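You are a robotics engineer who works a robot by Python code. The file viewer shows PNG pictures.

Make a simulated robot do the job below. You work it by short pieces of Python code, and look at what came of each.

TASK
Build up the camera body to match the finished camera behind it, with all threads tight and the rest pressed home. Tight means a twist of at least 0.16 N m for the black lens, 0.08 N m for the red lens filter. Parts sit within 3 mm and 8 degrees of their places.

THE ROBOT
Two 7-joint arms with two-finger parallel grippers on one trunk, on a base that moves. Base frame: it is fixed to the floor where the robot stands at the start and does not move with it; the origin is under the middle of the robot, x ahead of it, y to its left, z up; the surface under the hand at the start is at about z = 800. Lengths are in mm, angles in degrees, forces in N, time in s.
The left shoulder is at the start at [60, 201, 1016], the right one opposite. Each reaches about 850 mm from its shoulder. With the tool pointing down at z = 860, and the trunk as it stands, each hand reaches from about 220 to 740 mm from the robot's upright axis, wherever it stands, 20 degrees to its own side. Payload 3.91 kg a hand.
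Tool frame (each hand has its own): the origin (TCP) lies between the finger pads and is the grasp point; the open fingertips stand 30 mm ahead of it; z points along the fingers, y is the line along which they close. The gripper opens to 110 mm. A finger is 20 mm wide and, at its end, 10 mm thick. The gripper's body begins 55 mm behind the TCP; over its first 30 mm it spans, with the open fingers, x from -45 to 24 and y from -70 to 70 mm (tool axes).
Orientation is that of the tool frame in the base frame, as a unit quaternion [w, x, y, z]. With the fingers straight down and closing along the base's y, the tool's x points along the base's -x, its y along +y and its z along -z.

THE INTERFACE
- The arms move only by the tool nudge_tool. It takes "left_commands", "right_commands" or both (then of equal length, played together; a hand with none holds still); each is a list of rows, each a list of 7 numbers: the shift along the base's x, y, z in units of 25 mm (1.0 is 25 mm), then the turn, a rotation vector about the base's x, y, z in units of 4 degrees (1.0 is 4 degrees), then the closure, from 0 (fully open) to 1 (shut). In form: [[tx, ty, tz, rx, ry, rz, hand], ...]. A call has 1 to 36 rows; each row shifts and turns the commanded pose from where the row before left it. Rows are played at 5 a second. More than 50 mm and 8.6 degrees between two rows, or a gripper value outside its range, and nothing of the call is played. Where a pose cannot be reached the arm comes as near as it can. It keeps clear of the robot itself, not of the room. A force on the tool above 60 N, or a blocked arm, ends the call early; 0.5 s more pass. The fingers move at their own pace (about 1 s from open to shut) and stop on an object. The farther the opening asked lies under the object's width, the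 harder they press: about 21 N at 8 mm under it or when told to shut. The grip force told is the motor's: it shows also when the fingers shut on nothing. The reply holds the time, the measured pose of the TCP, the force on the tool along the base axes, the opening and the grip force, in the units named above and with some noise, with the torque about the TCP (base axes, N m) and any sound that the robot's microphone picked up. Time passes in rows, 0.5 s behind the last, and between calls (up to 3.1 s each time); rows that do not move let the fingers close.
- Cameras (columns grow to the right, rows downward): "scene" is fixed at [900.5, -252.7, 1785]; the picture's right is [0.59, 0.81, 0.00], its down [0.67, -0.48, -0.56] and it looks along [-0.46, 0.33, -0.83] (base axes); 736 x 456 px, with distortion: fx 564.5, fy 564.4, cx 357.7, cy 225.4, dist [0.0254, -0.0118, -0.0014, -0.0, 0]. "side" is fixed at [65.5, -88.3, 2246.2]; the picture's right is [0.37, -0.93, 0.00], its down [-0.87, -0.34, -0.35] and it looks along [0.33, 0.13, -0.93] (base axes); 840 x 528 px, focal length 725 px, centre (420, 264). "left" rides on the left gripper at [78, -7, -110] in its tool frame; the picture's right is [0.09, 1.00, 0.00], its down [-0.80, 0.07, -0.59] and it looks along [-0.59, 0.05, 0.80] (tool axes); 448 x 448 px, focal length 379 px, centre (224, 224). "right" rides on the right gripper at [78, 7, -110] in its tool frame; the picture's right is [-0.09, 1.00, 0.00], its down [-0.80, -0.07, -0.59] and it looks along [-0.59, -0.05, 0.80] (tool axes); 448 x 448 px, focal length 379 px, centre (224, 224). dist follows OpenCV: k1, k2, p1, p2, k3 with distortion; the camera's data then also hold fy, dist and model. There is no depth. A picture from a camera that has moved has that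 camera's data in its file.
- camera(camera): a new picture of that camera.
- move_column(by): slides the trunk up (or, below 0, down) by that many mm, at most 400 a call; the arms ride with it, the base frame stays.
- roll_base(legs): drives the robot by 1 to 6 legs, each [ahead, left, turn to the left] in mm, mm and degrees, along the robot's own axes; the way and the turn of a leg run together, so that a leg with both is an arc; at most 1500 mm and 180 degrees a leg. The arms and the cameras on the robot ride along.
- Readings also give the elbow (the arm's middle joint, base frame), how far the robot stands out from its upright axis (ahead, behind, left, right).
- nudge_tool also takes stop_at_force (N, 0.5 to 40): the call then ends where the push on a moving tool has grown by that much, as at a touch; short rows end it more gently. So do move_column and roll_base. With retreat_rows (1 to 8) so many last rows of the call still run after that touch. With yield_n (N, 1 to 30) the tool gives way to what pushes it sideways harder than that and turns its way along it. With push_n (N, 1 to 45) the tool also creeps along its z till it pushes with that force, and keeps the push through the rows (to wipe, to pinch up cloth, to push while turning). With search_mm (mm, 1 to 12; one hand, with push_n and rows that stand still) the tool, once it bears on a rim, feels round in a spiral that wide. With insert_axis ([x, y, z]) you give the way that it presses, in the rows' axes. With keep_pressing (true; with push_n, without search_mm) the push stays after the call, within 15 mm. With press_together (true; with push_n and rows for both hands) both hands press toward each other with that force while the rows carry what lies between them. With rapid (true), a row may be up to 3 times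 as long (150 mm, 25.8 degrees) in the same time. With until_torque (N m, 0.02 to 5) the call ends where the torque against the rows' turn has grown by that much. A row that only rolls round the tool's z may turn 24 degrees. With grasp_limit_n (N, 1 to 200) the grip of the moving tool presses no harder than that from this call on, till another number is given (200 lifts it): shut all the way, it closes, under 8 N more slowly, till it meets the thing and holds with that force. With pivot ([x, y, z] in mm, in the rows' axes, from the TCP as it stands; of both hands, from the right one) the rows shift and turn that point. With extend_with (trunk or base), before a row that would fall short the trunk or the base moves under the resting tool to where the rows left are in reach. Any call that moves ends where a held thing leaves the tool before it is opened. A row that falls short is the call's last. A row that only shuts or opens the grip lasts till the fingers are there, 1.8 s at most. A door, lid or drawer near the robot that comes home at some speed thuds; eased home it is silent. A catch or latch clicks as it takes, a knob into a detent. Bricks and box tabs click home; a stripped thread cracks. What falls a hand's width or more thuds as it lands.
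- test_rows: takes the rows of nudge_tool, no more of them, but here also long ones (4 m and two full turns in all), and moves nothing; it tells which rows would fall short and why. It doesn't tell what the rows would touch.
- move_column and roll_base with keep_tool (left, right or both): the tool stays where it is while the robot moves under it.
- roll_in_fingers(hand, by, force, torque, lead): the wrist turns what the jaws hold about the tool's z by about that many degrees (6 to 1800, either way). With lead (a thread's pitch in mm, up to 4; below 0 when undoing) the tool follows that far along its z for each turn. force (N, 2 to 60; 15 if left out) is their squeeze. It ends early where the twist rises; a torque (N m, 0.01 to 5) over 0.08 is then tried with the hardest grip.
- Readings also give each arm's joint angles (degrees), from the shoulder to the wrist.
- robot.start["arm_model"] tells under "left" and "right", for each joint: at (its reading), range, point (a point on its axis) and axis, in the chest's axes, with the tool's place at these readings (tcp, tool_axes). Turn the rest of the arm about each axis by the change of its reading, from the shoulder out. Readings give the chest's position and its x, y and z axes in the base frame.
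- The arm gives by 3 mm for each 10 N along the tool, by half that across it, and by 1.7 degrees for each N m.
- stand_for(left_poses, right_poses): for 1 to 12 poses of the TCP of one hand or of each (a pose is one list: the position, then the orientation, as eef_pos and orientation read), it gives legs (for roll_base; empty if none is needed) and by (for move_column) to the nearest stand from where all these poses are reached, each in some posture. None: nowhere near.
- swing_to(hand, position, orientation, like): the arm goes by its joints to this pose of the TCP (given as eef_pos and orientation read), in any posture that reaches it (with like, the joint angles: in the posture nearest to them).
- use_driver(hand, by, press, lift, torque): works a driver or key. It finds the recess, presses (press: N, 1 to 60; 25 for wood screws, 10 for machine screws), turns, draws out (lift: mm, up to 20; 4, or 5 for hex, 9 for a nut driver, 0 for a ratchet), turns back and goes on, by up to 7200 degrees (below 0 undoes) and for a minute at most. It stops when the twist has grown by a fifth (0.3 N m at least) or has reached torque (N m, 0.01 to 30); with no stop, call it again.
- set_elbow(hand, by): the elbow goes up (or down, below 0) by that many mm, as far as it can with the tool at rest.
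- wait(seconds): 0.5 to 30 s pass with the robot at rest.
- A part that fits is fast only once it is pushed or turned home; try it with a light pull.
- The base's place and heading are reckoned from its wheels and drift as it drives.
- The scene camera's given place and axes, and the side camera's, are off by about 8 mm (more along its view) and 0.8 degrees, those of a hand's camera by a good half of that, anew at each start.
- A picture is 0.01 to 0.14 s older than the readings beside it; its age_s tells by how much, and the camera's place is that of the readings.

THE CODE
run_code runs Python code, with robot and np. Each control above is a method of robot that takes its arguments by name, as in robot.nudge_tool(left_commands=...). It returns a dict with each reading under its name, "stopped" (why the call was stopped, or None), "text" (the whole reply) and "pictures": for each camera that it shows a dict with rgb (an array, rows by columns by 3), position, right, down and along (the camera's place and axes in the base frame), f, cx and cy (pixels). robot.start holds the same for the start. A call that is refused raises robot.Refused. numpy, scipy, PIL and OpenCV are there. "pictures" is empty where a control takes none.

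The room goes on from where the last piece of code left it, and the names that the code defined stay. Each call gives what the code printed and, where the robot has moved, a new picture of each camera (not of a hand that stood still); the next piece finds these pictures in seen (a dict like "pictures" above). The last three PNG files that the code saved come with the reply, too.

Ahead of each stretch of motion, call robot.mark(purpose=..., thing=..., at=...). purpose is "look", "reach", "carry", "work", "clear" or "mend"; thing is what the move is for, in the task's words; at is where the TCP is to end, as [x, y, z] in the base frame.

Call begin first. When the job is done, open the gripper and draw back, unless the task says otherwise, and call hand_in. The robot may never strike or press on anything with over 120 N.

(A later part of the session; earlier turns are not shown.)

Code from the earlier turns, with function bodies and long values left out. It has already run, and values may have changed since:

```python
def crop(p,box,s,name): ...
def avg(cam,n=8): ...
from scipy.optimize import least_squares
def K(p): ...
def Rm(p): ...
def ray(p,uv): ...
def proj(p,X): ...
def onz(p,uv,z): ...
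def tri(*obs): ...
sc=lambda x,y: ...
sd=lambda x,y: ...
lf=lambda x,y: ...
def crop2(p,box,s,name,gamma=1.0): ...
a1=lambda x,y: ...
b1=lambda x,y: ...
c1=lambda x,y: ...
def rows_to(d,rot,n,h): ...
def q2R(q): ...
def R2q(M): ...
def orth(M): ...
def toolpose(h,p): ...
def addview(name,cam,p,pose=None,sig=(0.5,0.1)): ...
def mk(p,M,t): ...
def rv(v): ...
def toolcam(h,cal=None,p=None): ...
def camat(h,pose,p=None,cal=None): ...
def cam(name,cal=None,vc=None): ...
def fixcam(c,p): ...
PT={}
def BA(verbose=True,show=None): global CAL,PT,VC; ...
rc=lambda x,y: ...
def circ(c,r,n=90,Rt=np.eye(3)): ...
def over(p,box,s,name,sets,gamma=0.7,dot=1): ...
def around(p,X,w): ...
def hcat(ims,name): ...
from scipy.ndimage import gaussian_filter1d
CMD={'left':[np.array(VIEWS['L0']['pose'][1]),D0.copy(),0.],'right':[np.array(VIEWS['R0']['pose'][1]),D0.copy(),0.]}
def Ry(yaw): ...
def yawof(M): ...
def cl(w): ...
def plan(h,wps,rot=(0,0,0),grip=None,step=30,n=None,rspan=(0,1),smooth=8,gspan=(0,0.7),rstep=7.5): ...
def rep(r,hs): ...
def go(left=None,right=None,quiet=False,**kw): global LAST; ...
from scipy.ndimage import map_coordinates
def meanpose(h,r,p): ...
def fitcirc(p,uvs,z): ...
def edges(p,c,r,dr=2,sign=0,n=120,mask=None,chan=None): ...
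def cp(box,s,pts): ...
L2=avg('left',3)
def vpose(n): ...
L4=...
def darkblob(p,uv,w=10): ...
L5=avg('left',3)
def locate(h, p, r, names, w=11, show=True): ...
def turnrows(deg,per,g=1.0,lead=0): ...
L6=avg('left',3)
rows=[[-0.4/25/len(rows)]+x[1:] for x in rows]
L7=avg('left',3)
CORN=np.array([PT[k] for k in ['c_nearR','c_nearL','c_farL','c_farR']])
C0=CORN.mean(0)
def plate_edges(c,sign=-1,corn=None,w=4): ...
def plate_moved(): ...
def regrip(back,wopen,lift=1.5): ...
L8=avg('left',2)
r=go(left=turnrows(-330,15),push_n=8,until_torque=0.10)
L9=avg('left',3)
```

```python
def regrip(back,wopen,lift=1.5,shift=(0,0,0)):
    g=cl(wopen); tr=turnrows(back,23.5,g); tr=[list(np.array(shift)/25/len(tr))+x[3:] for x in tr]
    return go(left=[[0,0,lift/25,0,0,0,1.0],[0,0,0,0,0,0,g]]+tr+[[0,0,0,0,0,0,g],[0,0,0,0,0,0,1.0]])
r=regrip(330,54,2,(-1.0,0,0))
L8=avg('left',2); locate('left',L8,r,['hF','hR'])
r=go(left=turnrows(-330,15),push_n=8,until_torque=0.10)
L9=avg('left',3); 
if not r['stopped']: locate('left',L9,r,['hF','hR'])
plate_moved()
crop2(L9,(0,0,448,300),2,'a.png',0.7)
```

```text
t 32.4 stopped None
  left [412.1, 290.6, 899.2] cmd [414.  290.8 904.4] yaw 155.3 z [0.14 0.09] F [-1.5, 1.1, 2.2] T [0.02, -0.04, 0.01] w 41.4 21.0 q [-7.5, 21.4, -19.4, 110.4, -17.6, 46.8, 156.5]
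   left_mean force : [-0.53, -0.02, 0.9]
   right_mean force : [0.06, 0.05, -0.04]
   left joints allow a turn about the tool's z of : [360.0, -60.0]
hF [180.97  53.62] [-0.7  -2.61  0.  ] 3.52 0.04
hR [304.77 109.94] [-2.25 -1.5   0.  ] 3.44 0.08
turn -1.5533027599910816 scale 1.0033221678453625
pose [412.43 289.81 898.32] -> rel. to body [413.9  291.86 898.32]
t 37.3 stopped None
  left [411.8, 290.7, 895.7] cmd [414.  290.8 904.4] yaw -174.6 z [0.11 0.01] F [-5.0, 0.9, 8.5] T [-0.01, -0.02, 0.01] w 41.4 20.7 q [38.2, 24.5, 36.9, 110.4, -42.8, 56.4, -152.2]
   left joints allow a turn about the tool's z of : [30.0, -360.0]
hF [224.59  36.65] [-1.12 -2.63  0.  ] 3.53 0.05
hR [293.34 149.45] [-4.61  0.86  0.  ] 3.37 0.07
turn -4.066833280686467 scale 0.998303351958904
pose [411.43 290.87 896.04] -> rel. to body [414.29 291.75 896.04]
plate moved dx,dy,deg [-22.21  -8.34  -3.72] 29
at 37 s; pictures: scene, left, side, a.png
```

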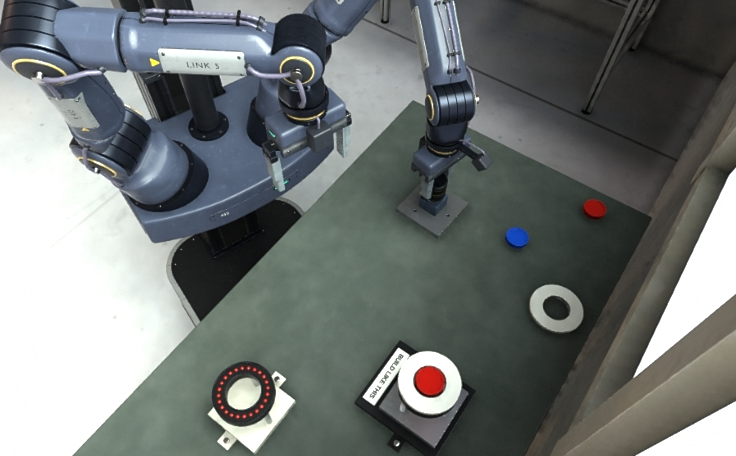

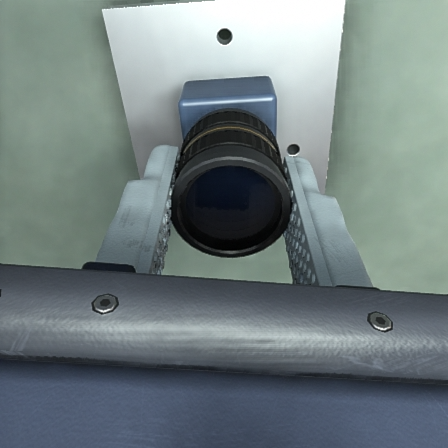

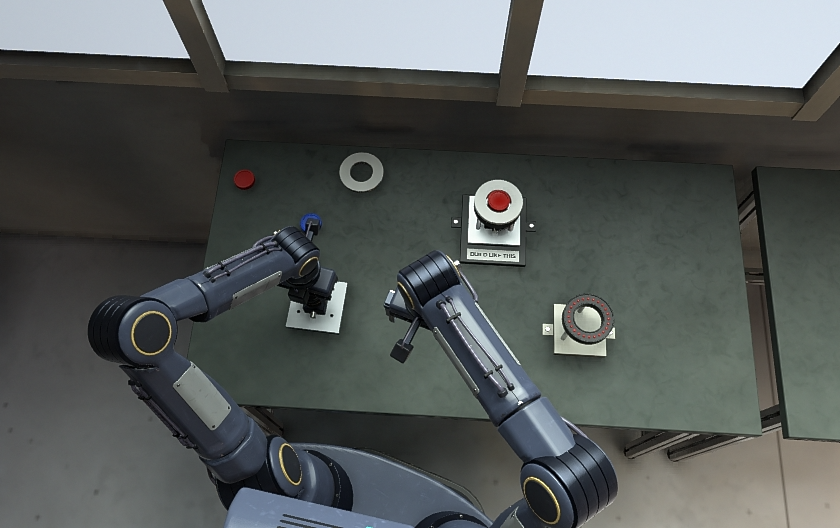

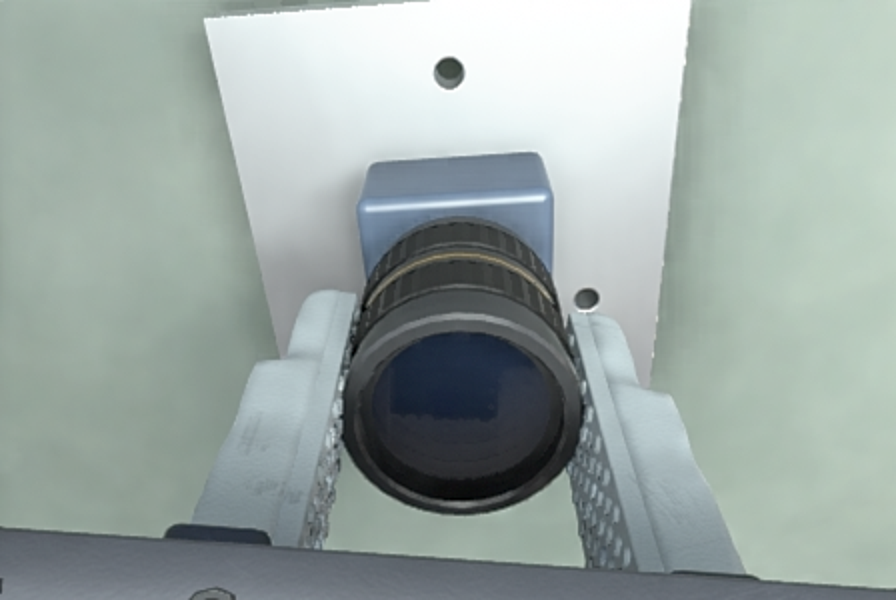

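```python
HO={k:PT[k]-C0 for k in ['hF','hR','hL']}; print({k:(np.linalg.norm(v[:2]).round(2),np.degrees(np.arctan2(v[1],v[0])).round(2)) for k,v in HO.items()})
BODY=np.array([412.,289.5,-4.])
def bodypt(v,Bd=None):
    Bd=BODY if Bd is None else Bd; return np.array(v)@rv([0,0,Bd[2]]).T+[Bd[0],Bd[1],C0[2]]
def locate(h,p,r,names,w=11):
    global BODY
    pose=meanpose(h,r,p); c=camat(h,pose,p); us=[]
    for n in names:
        u,e=darkblob(p,proj(c,bodypt(HO[n]))[0],w); cc,rr,er=fitcirc(c,e,C0[2])
        if er<0.2 and abs(rr-3.5)<0.3: us.append((n,proj(c,cc)[0]))
    if len(us)<2: print('holes not found',us); return
    f=least_squares(lambda x:np.concatenate([proj(c,bodypt(HO[n],x[:3])+[0,0,x[3]])[0]-u for n,u in us]+[[x[3]/4]]),np.r_[BODY,0])
    BODY=f.x[:3].copy(); d=np.array([f.x[0],f.x[1],C0[2]+f.x[3]])-pose[1]
    print('body',f.x,'pose',pose[1],'body-TCP',d,'in tool',pose[0].T@d); return d
def intool(h,p,r0,z0,vmin,sign=1,chan=None,dr=1.8):
    c=toolcam(h,p=p); cc=np.array([0,0,z0])
    for d in (dr,0.8):
        e=edges(c,cc,r0,d,sign,mask=lambda u,a:u[1]>vmin,chan=chan)
        f=least_squares(lambda v:np.hypot(*(onz(c,e,v[2])[:,:2]-v[:2]).T)-r0,cc,loss='soft_l1',f_scale=0.1); cc=f.x
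    return cc,np.median(np.abs(f.fun))
locate('left',L9,r,['hF','hR'])
for p in (L2,L4,L5,L6,L7,L8,L9): print(intool('left',p,21.45,0,222))
```

```text
{'hF': (np.float64(40.13), np.float64(18.28)), 'hR': (np.float64(40.18), np.float64(-101.64)), 'hL': (np.float64(40.19), np.float64(138.23))}
body [413.11 291.2   -4.07  -0.3 ] pose [411.43 290.87 896.04] body-TCP [  1.68   0.33 -85.81] in tool [ 1.67 -0.13 85.82]
(array([-0.5 ,  0.31,  0.51]), np.float64(0.040194460471306925))
(array([-0.91, -0.06,  0.79]), np.float64(0.04406157908653441))
(array([-0.51, -0.07,  0.86]), np.float64(0.038222904728442586))
(array([-0.17, -0.13,  0.05]), np.float64(0.05968624931103328))
(array([-0.77, -0.03,  1.1 ]), np.float64(0.05307315566133042))
(array([ 1.58, -0.02, -0.41]), np.float64(0.04552071563792737))
(array([ 1.77, -0.05, -1.19]), np.float64(0.04963420077783631))
at 37 s; pictures: none, as the robot has not moved
```

```python
def regrip(back,wopen,lift,shift,meas):
    g=cl(wopen); tr=turnrows(back,23.5,g); tr=[list(np.array(shift)/25/len(tr))+x[3:] for x in tr]
    r=go(left=[[0,0,lift/25,0,0,0,1.0],[0,0,0,0,0,0,g]]+tr)
    p=avg('left',2); cc,er=meas(p); d=CMD['left'][1]@np.r_[cc[:2],0]; print('off',cc,er,d)
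    if er>0.15 or np.linalg.norm(d)>3: d*=0
    r=go(left=[[d[0]/25,d[1]/25,0,0,0,0,g],[0,0,0,0,0,0,1.0]])
    p=avg('left',2); print('gripped',meas(p)); return r,p
mlens=lambda p:intool('left',p,21.45,0,222,dr=2.5)
r,L8=regrip(330,54,2,(0.6,0,0),mlens)
r=go(left=turnrows(-330,12),push_n=8,until_torque=0.10)
L9=avg('left',3); print(mlens(L9))
locate('left',L9,r,['hF','hR','hL'])
```

```text
t 41.6 stopped None
  left [411.5, 288.7, 894.8] cmd [414.6 290.8 906.4] yaw 155.4 z [ 0. -0.] F [0.8, 0.1, -0.3] T [0.02, 0.02, 0.02] w 54.0 0.0 q [-12.0, 22.4, -25.2, 110.5, -14.4, 46.0, 154.0]
   left joints allow a turn about the tool's z of : [360.0, -60.0]
off [ 0.6  -1.42 -2.03] 0.045115118839017754 [1.14 1.04 0.  ]
t 42.7 stopped None
  left [413.7, 291.6, 895.6] cmd [415.74 291.84 906.4 ] yaw 155.2 z [-0.11  0.02] F [-0.3, 0.5, 0.3] T [0.03, -0.03, -0.03] w 41.4 21.2 q [-11.8, 22.6, -25.2, 110.2, -14.3, 46.0, 153.6]
   left joints allow a turn about the tool's z of : [360.0, -60.0]
gripped (array([-0.15, -0.08, -2.09]), np.float64(0.05627774860098356))
t 48.8 stopped None
  left [413.9, 290.5, 894.3] cmd [415.74 291.84 906.4 ] yaw -174.8 z [ 0.01 -0.11] F [-0.9, -0.6, 5.9] T [0.04, 0.08, 0.04] w 41.4 21.0 q [35.9, 24.3, 33.7, 110.2, -41.6, 55.4, -153.6]
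   left joints allow a turn about the tool's z of : [20.0, -360.0]
(array([-0.05, -0.05, -2.26]), np.float64(0.035198357361945654))
holes not found [('hF', array([223.68,  40.86]))]
at 49 s; pictures: scene, side
```

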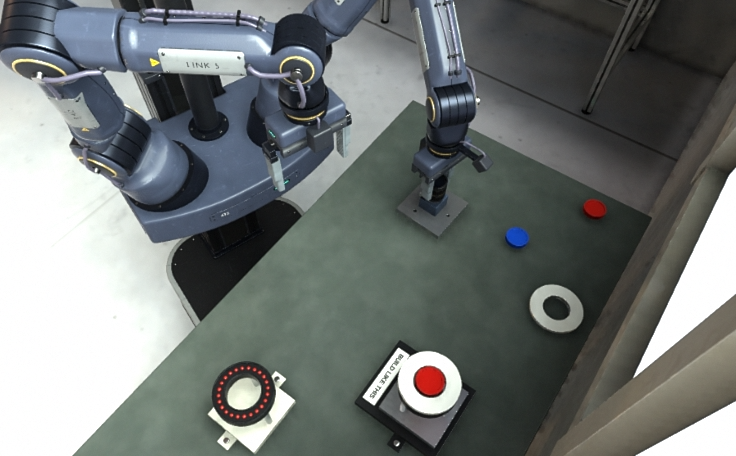

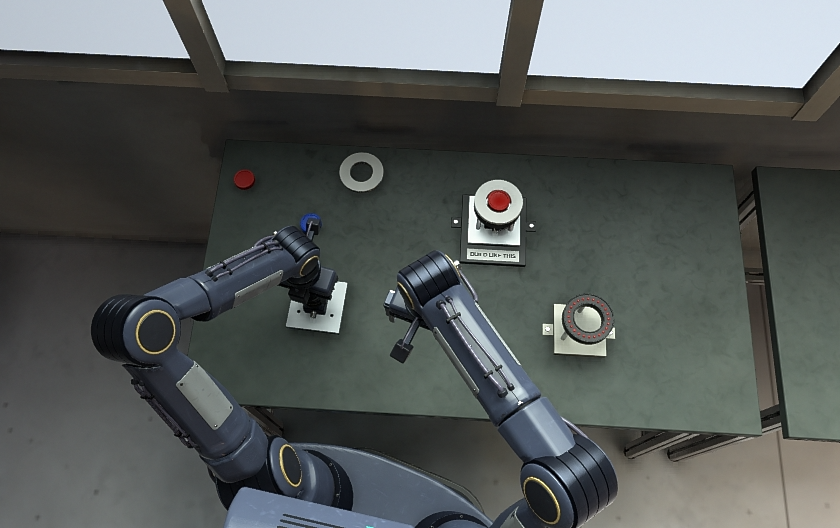

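```python
r,L8=regrip(330,54,3,(0,0,0),mlens)
locate('left',L8,r,['hF','hR','hL'])
r=go(left=turnrows(-330,10),push_n=10,until_torque=0.10)
L9=avg('left',3); print(mlens(L9))
locate('left',L9,r,['hF','hR','hL'])
crop2(L9,(0,0,448,300),2,'a.png',0.7)
```

```text
t 53.2 stopped None
  left [413.5, 290.2, 894.1] cmd [415.74 291.84 909.4 ] yaw 155.3 z [ 0. -0.] F [0.2, 0.3, 0.4] T [0.02, -0.01, -0.02] w 54.4 0.0 q [-16.0, 23.5, -30.5, 110.5, -11.2, 45.2, 150.8]
   left joints allow a turn about the tool's z of : [350.0, -60.0]
off [ 0.14 -0.28 -2.85] 0.04533400798049314 [0.25 0.19 0.  ]
t 54.4 stopped None
  left [412.7, 289.8, 894.6] cmd [415.99 292.03 909.4 ] yaw 155.2 z [-0.11  0.02] F [-1.2, 1.1, -0.5] T [0.03, -0.06, -0.01] w 41.0 21.5 q [-16.0, 23.4, -30.5, 110.5, -11.2, 45.4, 150.8]
   left joints allow a turn about the tool's z of : [350.0, -60.0]
gripped (array([ 1.08, -0.08, -2.2 ]), np.float64(0.0503444565838187))
body [413.73 289.4   -3.94  -0.22] pose [412.53 289.68 894.11] body-TCP [  1.19  -0.28 -83.8 ] in tool [ 1.28 -0.3  83.79]
t 57.3 stopped stopped in row 13 (left hand): the torque grew by the amount asked; the commanded pose is now the measured one
  left [414.9, 289.4, 894.5] cmd [415.99 292.03 909.4 ] yaw 49.8 z [ 0.15 -0.06] F [1.0, -0.8, 0.0] T [0.01, -0.01, -0.02] w 41.1 21.1 q [1.3, 21.2, -9.1, 110.3, -22.6, 47.3, 55.2]
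   left joints allow a turn about the tool's z of : [260.0, -170.0]
   stopped in row 13 (left hand) : the torque grew by the amount asked; the commanded pose is now the measured one
(array([ 1.39, -0.08, -3.05]), np.float64(0.06621711885603432))
holes not found [('hL', array([304.67, 125.96]))]
at 57 s; pictures: scene, left, side, a.png
```

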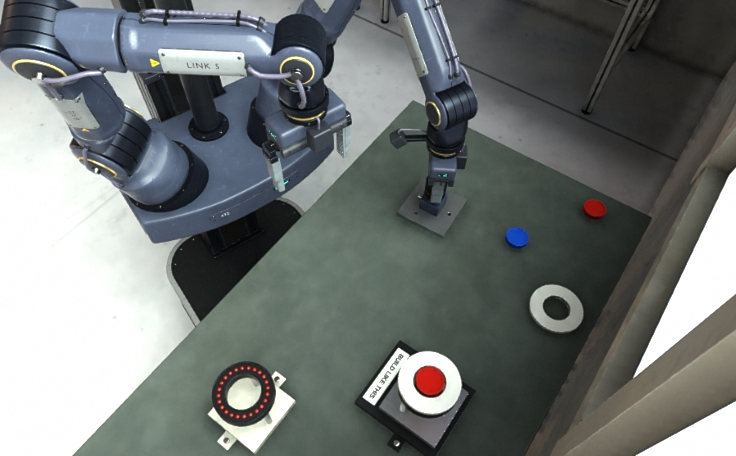

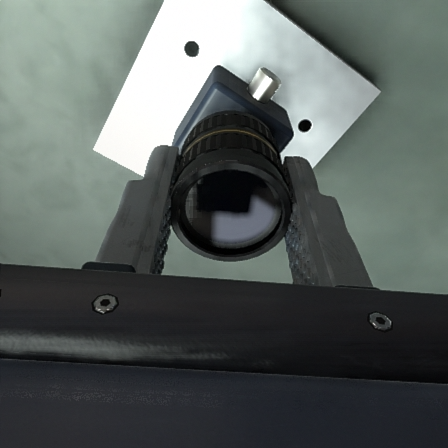

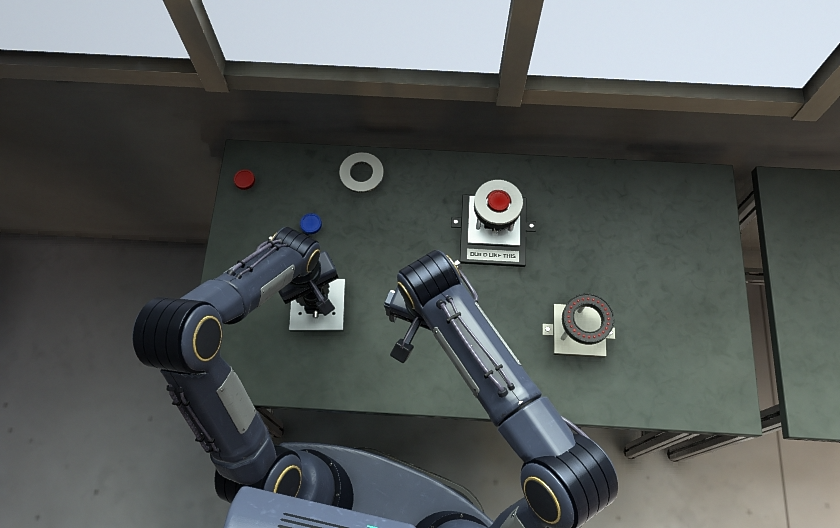

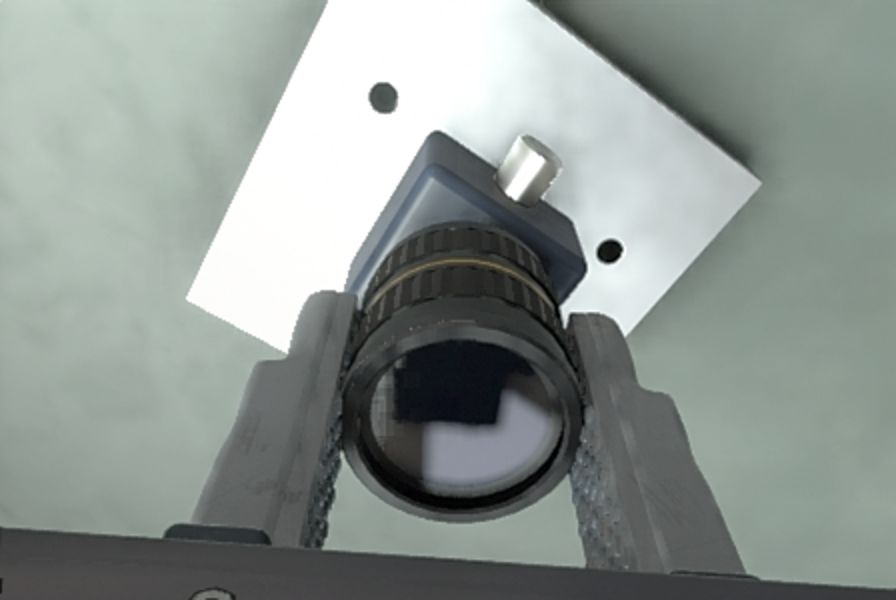

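```python
BODY=np.array([414.,289,2.])
locate('left',L9,r,['hR','hL'])
still=[0,0,0,0,0,0,1.0]
r=go(left=[still]*3+turnrows(-4,1)+[still]*2,push_n=16,keep_pressing=True)
L9=avg('left',3); locate('left',L9,r,['hR','hL']); print(mlens(L9))
```

```text
body [413.44 289.     3.53   0.02] pose [413.88 289.72 894.25] body-TCP [ -0.44  -0.71 -83.71] in tool [ 0.93  0.05 83.71]
t 59.5 stopped None
  left [415.0, 289.2, 884.5] cmd [415.99 292.03 909.4 ] yaw 46.2 z [0.47 0.07] F [2.6, -0.5, 11.2] T [0.02, 0.07, 0.22] w 41.4 20.7 q [2.0, 22.2, -8.7, 110.8, -23.4, 45.5, 52.4]
   left_mean force : [1.2, -1.07, 10.69]
   left_still pressing with : 16
   right_mean force : [-0.04, -0.3, 0.16]
   left joints allow a turn about the tool's z of : [250.0, -170.0]
body [413.94 288.84   3.47  -0.77] pose [414.72 289.86 885.05] body-TCP [ -0.78  -1.02 -75.29] in tool [ 1.78  0.23 75.28]
(array([-6.66,  1.04,  4.06]), np.float64(0.24052523645824664))
at 59 s; pictures: scene, left, side
```

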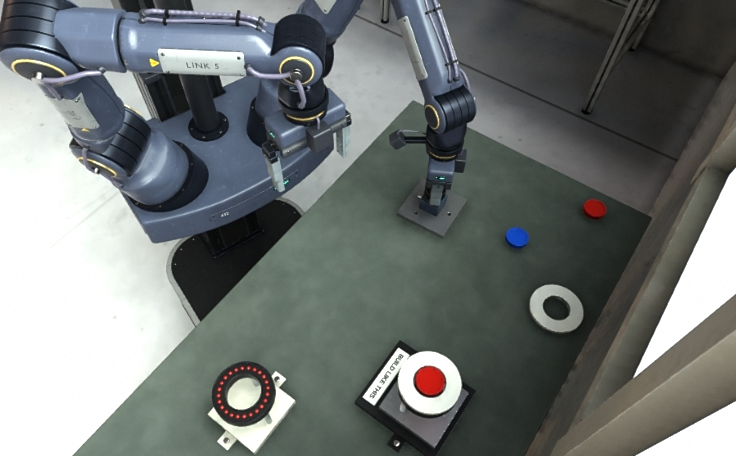

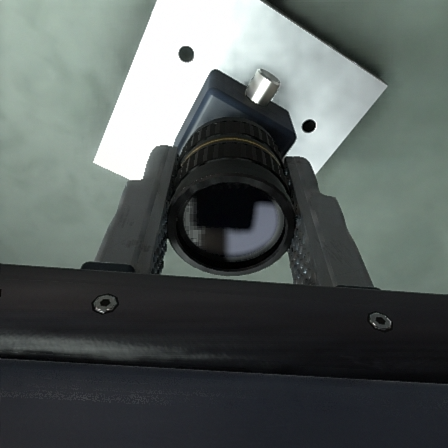

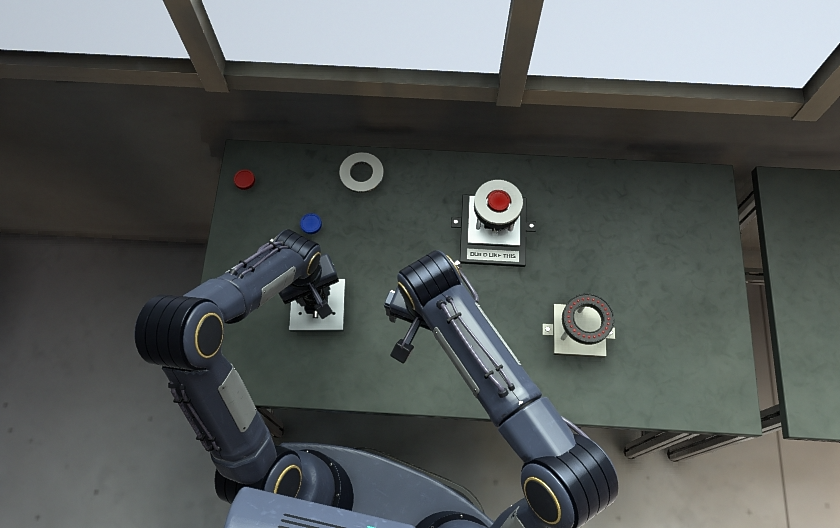

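```python
La=L9
r=go(left=turnrows(-5,1)+[still],push_n=7)
Lb=avg('left',3); locate('left',Lb,r,['hR','hL'])
hcat([crop2(p,(170,100,300,200),5,'a.png',0.5) for p in (La,Lb)],'a.png')
```

```text
t 60.9 stopped None
  left [414.2, 289.9, 885.4] cmd [415.99 292.03 909.4 ] yaw 41.0 z [ 0.44 -0.2 ] F [0.6, -0.9, 7.2] T [0.08, 0.07, 0.33] w 41.3 21.0 q [3.3, 22.2, -7.5, 110.6, -23.5, 45.8, 47.0]
   left joints allow a turn about the tool's z of : [240.0, -180.0]
body [413.39 289.66   1.61  -0.5 ] pose [414.09 290.42 885.09] body-TCP [ -0.7   -0.76 -75.07] in tool [ 1.17  0.38 75.07]
at 61 s; pictures: scene, left, side, a.png
```

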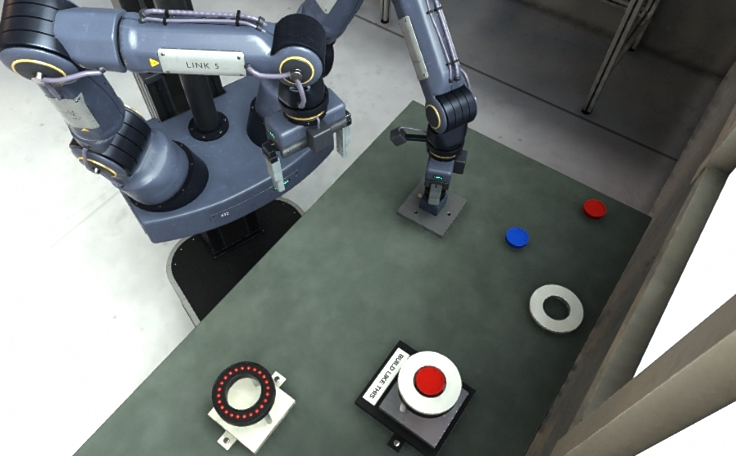

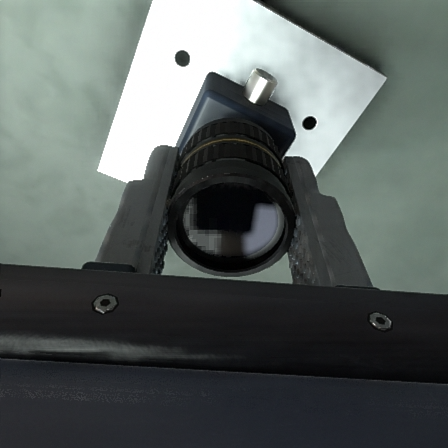

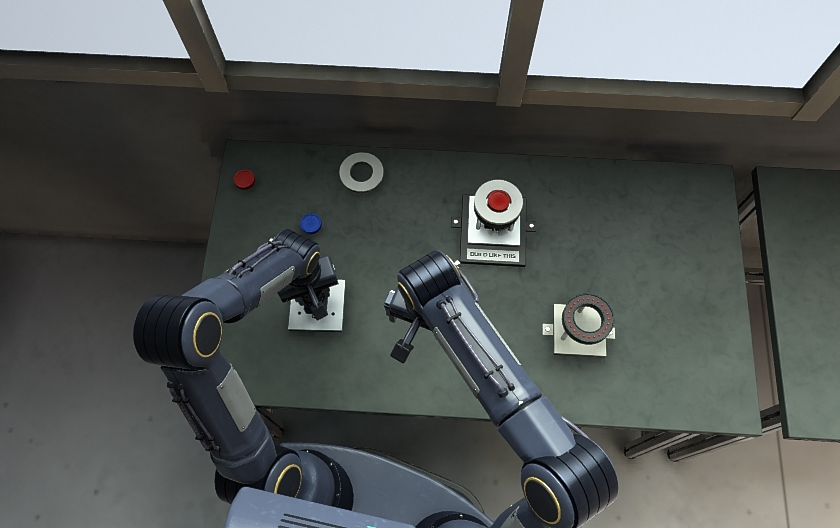

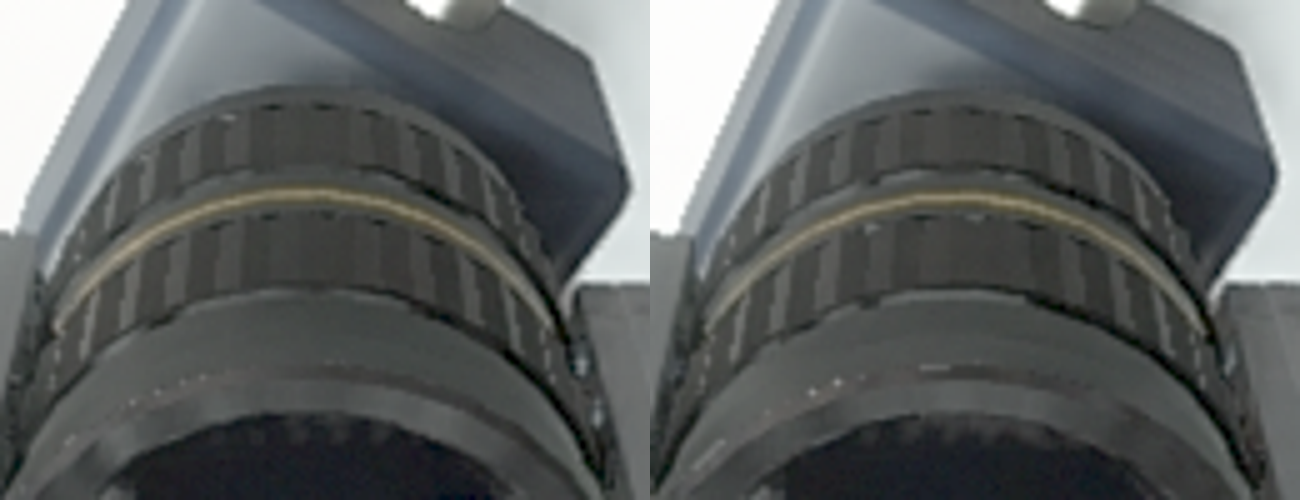

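```python
cA,cB=cam('A'),cam('B')
nv=np.array([np.cos(np.radians(18.3)),np.sin(np.radians(18.3)),0]); tv=np.array([-nv[1],nv[0],0])
crop2(cA,(110,70,380,340),4,'a.png',0.6); crop2(cB,(170,380,560,528),4,'b.png',0.6)
tb=onz(cB,[(180,402),(761,434),(733,165),(226,140)],799); print(tb, tb@nv, tb@tv)
for z in (840,860,880):
    print(z,onz(cA,[(151,224),(124,192),(338,104),(240,196),(290,162)],z)[:,:2].round(0).tolist(),onz(cB,[(300,442),(350,449),(400,465),(450,490),(470,506)],z)[:,:2].round(0).tolist())
q=lambda y:R2q(Ry(y))
print(robot.stand_for(left_poses=[[619,561,832,*q(60)],[619,561,900,*q(60)],[733,327,832,*q(18)],[733,327,900,*q(18)],[413,290,935,*q(150)]],right_poses=[[562,-234,900,*q(18)],[413,290,1010,*q(18)],[413,290,900,*q(18)]])['text'])
```

```text
[[ 129.71  461.83  799.  ]
 [ 493.98 -627.71  799.  ]
 [1061.01 -442.39  799.  ]
 [ 698.89  650.36  799.  ]] [268.16 271.9  868.44 867.75] [ 397.75 -751.07 -753.17  398.02]
840 [[132.0, -217.0], [23.0, -229.0], [70.0, 283.0], [174.0, -37.0], [156.0, 97.0]] [[145.0, 198.0], [168.0, 104.0], [176.0, 5.0], [168.0, -98.0], [155.0, -142.0]]
860 [[148.0, -218.0], [42.0, -230.0], [88.0, 272.0], [190.0, -42.0], [172.0, 90.0]] [[144.0, 194.0], [166.0, 102.0], [174.0, 4.0], [167.0, -98.0], [154.0, -141.0]]
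880 [[165.0, -219.0], [61.0, -230.0], [105.0, 260.0], [205.0, -46.0], [188.0, 82.0]] [[143.0, 190.0], [165.0, 99.0], [173.0, 3.0], [165.0, -98.0], [153.0, -141.0]]
legs: [[150.0, 75.0, 0.0]]
by: 100.0
at 61 s; pictures: scene, side, a.png, b.png
```

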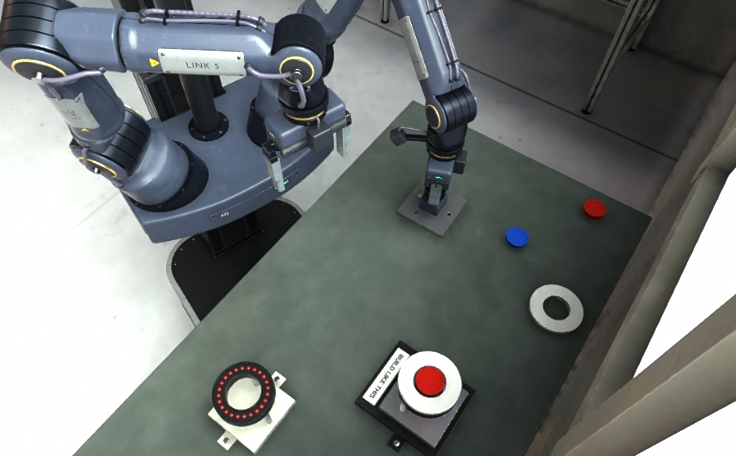

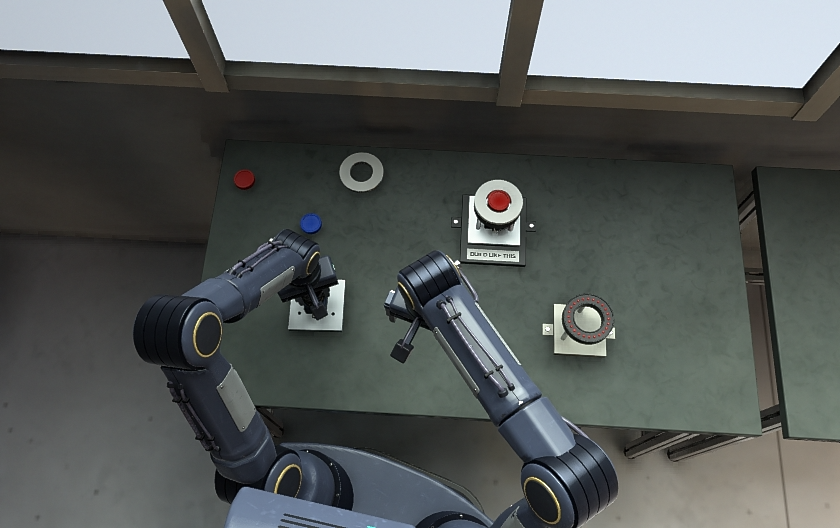

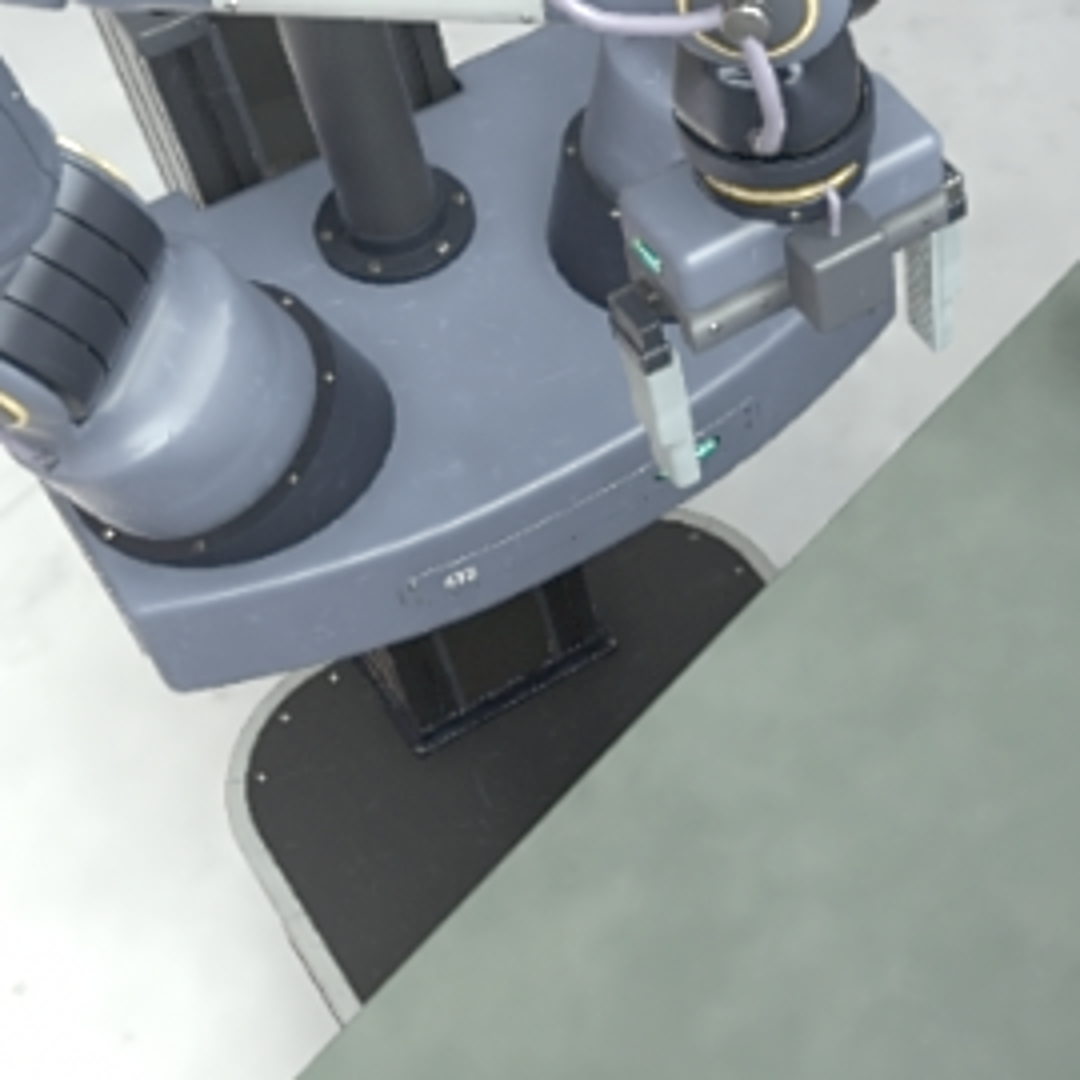

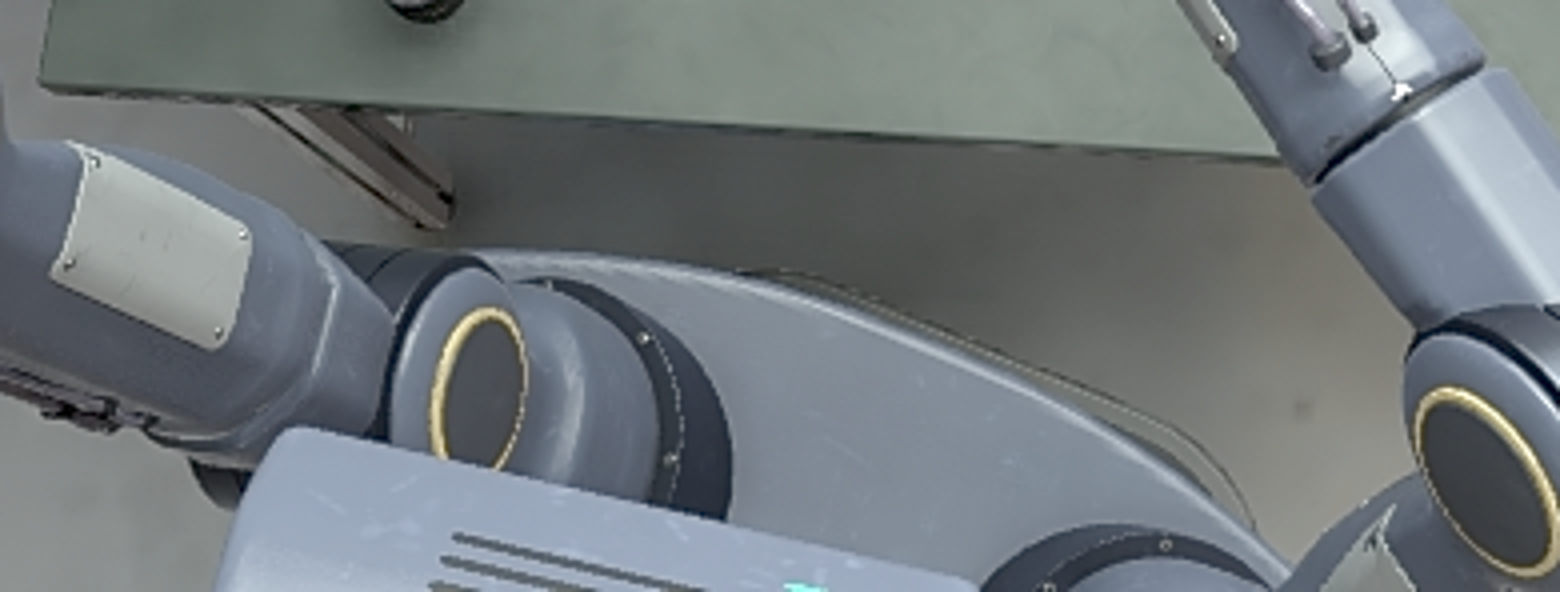

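```python
def line_nz(ua,ub):
    da,db=ray(cA,ua)[0],ray(cB,ub)[0]; f=lambda v:np.array([v@nv,v[2]])
    s=np.linalg.solve(np.c_[f(da),-f(db)],f(cB['position'])-f(cA['position'])); return f(cA['position'])+s[0]*f(da)
print('table back',line_nz((590,329),(400,148.5)))
print('frame front top',line_nz((628,315),(400,82.5)),'glass',line_nz((664,315),(400,70)), 'frame bottom',line_nz((625,315),(400,99)))
print('mullion',tri((cA,(706,169)),(cB,(228,88))), tri((cA,(552,452)),(cB,(496.5,105.5))))
w=onz(cB,[(20,233),(150,240)],0); print('wall foot',w@nv)
top=onz(cA,(110+140/4,70+612/4),838); print(top)
for z in (750,760,770,780): print(z,onz(cA,(110+178/4,70+691/4),z))
crop2(cA,(520,100,736,456),3,'a.png',0.6); crop2(cB,(180,20,560,200),4,'b.png',0.6)
```

```text
table back [867.86 799.59]
frame front top [ 881.35 1035.05] glass [ 926.78 1012.86] frame bottom [886.61 969.67]
mullion (array([ 727.53,  608.6 , 1004.29]), [[-7.1, 2.4], [-2.7, -5.1]]) (array([910.47,  79.97, 950.81]), [[4.3, -1.4], [2.0, 2.2]])
wall foot [929.13 928.83]
[ 121.07 -226.01  838.  ]
750 [ 108.74 -228.56  750.  ]
760 [ 116.43 -228.75  760.  ]
770 [ 124.11 -228.94  770.  ]
780 [ 131.8  -229.13  780.  ]
at 61 s; pictures: a.png, b.png
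```

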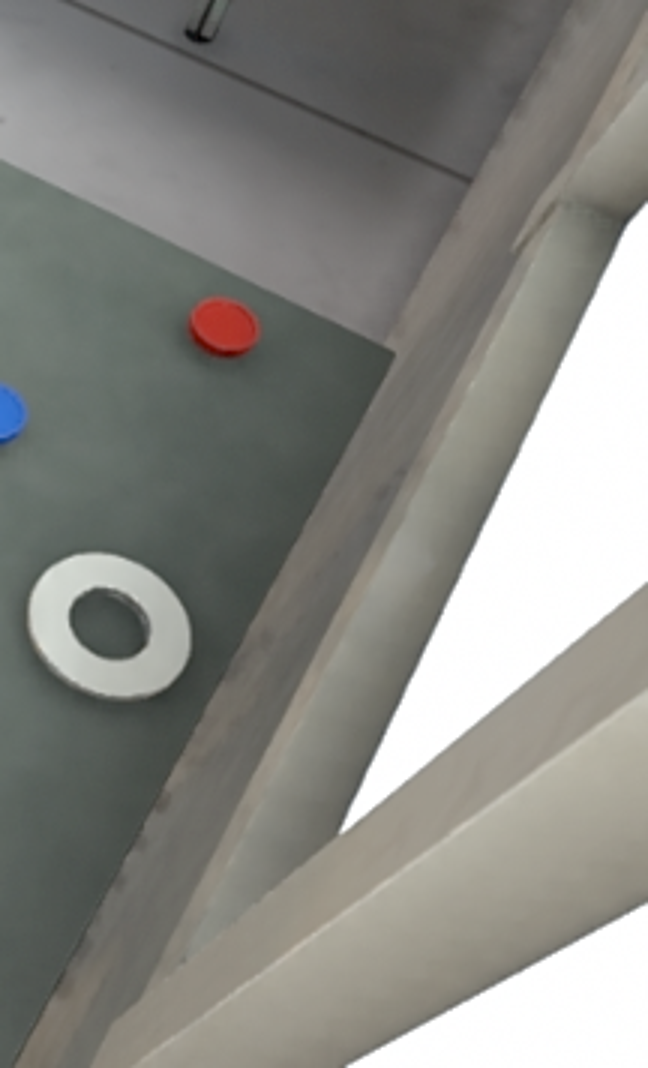

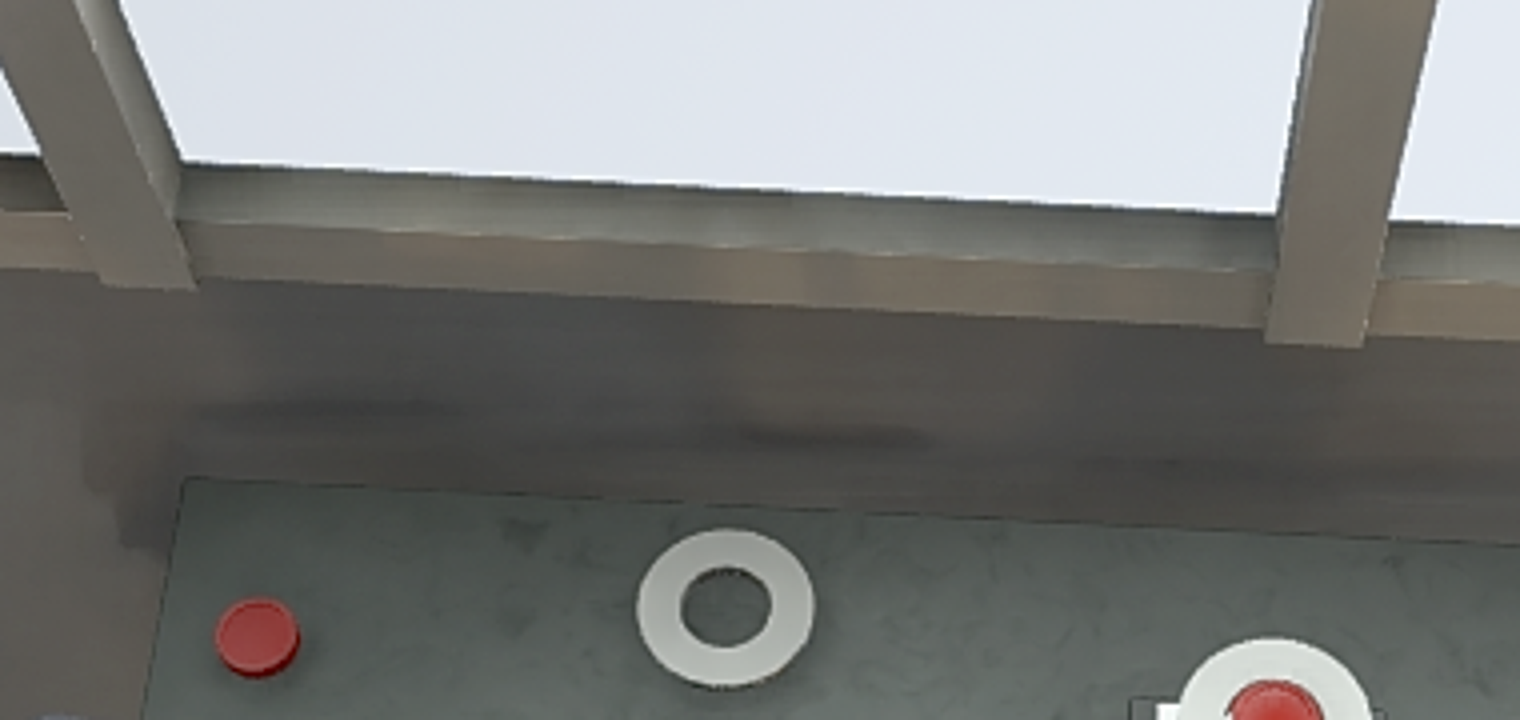

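```python
robot.mark(purpose='clear',thing='black lens',at=[414,290,967])
r=go(left=[[0,0,2/25,0,0,0,cl(72)]])
if r['left_gripper_width']>60:
    r=robot.move_column(by=80); rep(r,['left']); rUp=r
    Lu=avg('left',3); locate('left',Lu,r,['hR','hL','hF'])
    robot.mark(purpose='reach',thing='red lens filter',at=[619,561,833])
    r=robot.roll_base(legs=[[75,25,0]]); rep(r,['left','right']); print(r['text'])
    Lv=avg('left',3); rV=r
    crop2(Lu,(80,0,380,230),4,'a.png',0.6)
```

```text
t 61.6 stopped None
  left [413.6, 290.5, 885.9] cmd [415.99 292.03 911.4 ] yaw 40.4 z [ 0.23 -0.28] F [0.6, 0.0, 0.1] T [0.01, 0.02, -0.01] w 72.4 0.0 q [3.2, 22.0, -7.5, 110.9, -23.5, 45.9, 46.6]
   left joints allow a turn about the tool's z of : [240.0, -180.0]
t 63.1 stopped None
  left [413.3, 290.7, 965.0] cmd [415.99 292.03 911.4 ] yaw 40.4 z [ 0.23 -0.28] F [0.5, 0.5, 0.5] T [-0.02, 0.02, 0.0] w 72.4 0.1 q [3.2, 22.2, -7.7, 110.9, -23.5, 45.6, 46.5]
body [412.98 289.88   1.27  -0.18] pose [413.45 290.83 964.75] body-TCP [  -0.47   -0.96 -154.4 ] in tool [  0.9    0.43 154.4 ]
t 64.8 stopped None
  left [487.9, 315.6, 966.4] cmd [415.99 292.03 911.4 ] yaw 40.4 z [ 0.33 -0.24] F [0.1, -0.7, 0.3] T [-0.03, -0.01, 0.0] w 72.4 0.0 q [3.1, 22.1, -7.7, 110.9, -23.5, 45.7, 46.5]
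  right [452.4, 57.2, 1186.0] cmd [ 376.52   31.48 1105.9 ] yaw -0.0 z [-0.11  0.  ] F [-0.2, 0.6, 0.2] T [0.0, -0.01, 0.02] w 110.0 0.0 q [-33.4, 28.0, 17.6, 82.4, -20.9, 87.1, 54.3]
t: 64.8
left_eef_pos: [487.9, 315.6, 966.4]
left_orientation: [0.002, -0.345, 0.938, -0.003]
left_ft_force: [0.1, -0.7, 0.3]
left_ft_torque: [-0.03, -0.01, 0.0]
left_gripper_width: 72.4
left_grasp_force: 0.0
left_joint angles: [3.1, 22.1, -7.7, 110.9, -23.5, 45.7, 46.5]
left_elbow: [263.3, 340.6, 1389.4]
right_eef_pos: [452.4, 57.2, 1186.0]
right_orientation: [-0.001, 0.0, 1.0, 0.0]
right_ft_force: [-0.2, 0.6, 0.2]
right_ft_torque: [0.0, -0.01, 0.02]
right_gripper_width: 110.0
right_grasp_force: 0.0
right_joint angles: [-33.4, 28.0, 17.6, 82.4, -20.9, 87.1, 54.3]
right_elbow: [266.6, -198.5, 1405.7]
trunk travel left (down, up): [-541.0, 49.0]
robot x, y, heading: [76.4, 26.5, -0.1]
stands out: [468.0, 287.0, 379.0, 297.0]
chest position: [76.8, 24.7, 1095.9]
chest axes: [[1.0, 0.0005, -0.0016], [-0.0005, 1.0, -0.0007], [0.0016, 0.0007, 1.0]]
at 65 s; pictures: scene, right, left, side, a.png
```

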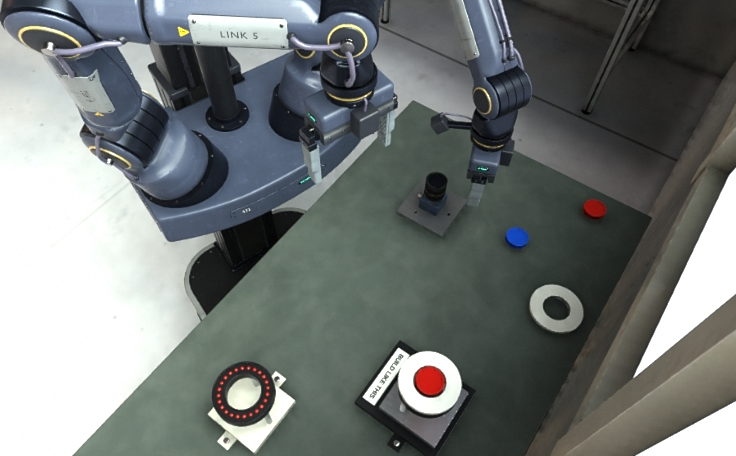

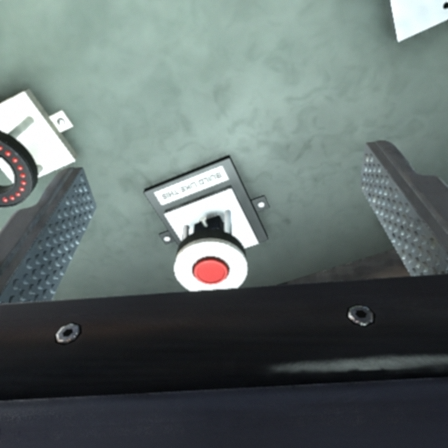

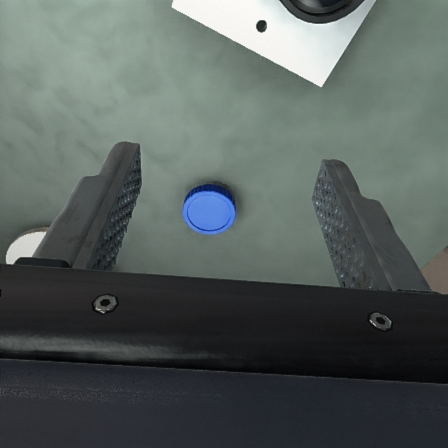

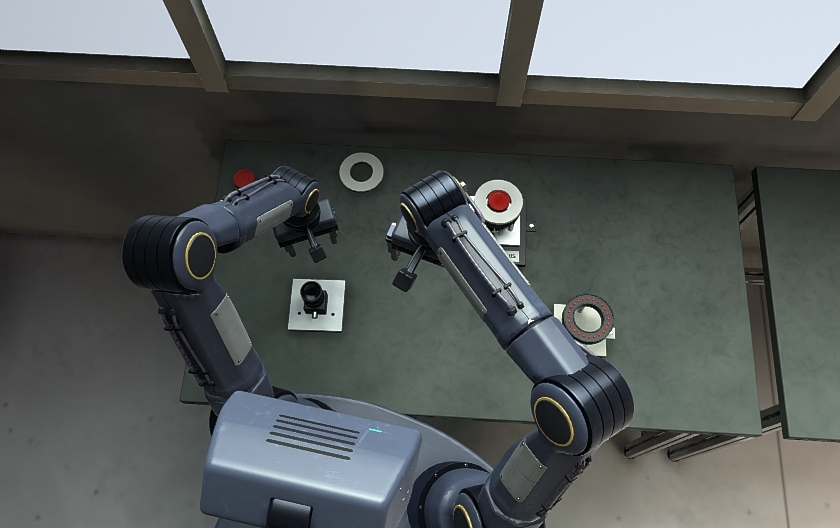

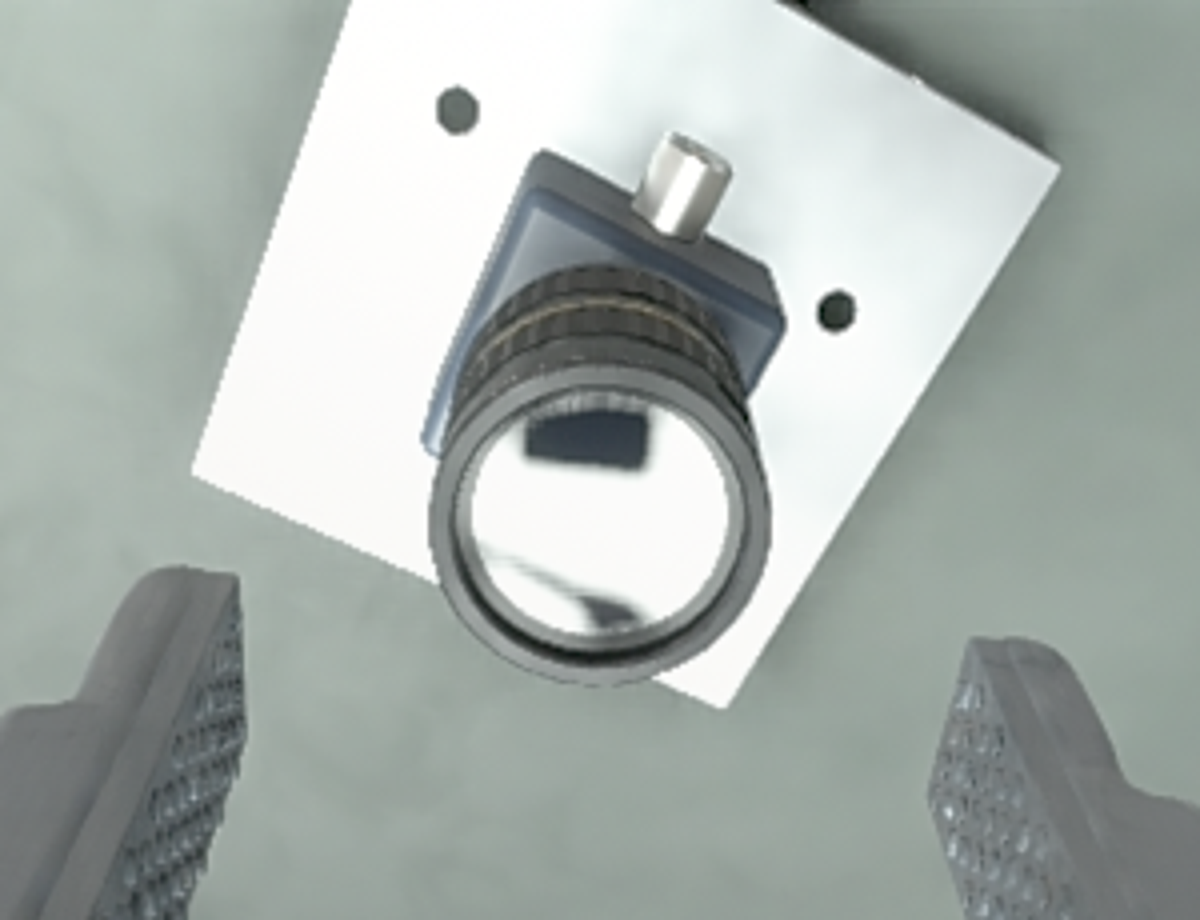

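```python
Rv=avg('right',6)
addview('Rv','right',Rv,meanpose('right',rV,Rv),sig=(1.2,0.2))
addview('Lv','left',Lv,meanpose('left',rV,Lv),sig=(1.2,0.2))
addview('Lu','left',Lu,meanpose('left',rUp,Lu),sig=(0.6,0.12))
crop2(Rv,(135,145,285,295),7,'a.png',0.6); crop2(Rv,(0,80,100,220),7,'b.png',0.7)
c=cam('Lu'); e=edges(c,[413,289.9,896.5],21.45,1,1,mask=lambda u,a:u[1]>125)
for z in (895,896,897,898): print(fitcirc(c,e,z))
crop2(Lv,(175,175,245,245),12,'c.png',0.6)
```

```text
(array([413.6 , 290.54, 895.  ]), np.float64(21.576179307963425), np.float64(0.14672328414200386))
(array([413.3 , 290.23, 896.  ]), np.float64(21.4563401256246), np.float64(0.14590606367158543))
(array([413.  , 289.92, 897.  ]), np.float64(21.3365005480583), np.float64(0.14508883040320875))
(array([412.7 , 289.61, 898.  ]), np.float64(21.21666057243348), np.float64(0.14427158449286104))
at 65 s; pictures: a.png, b.png, c.png
```

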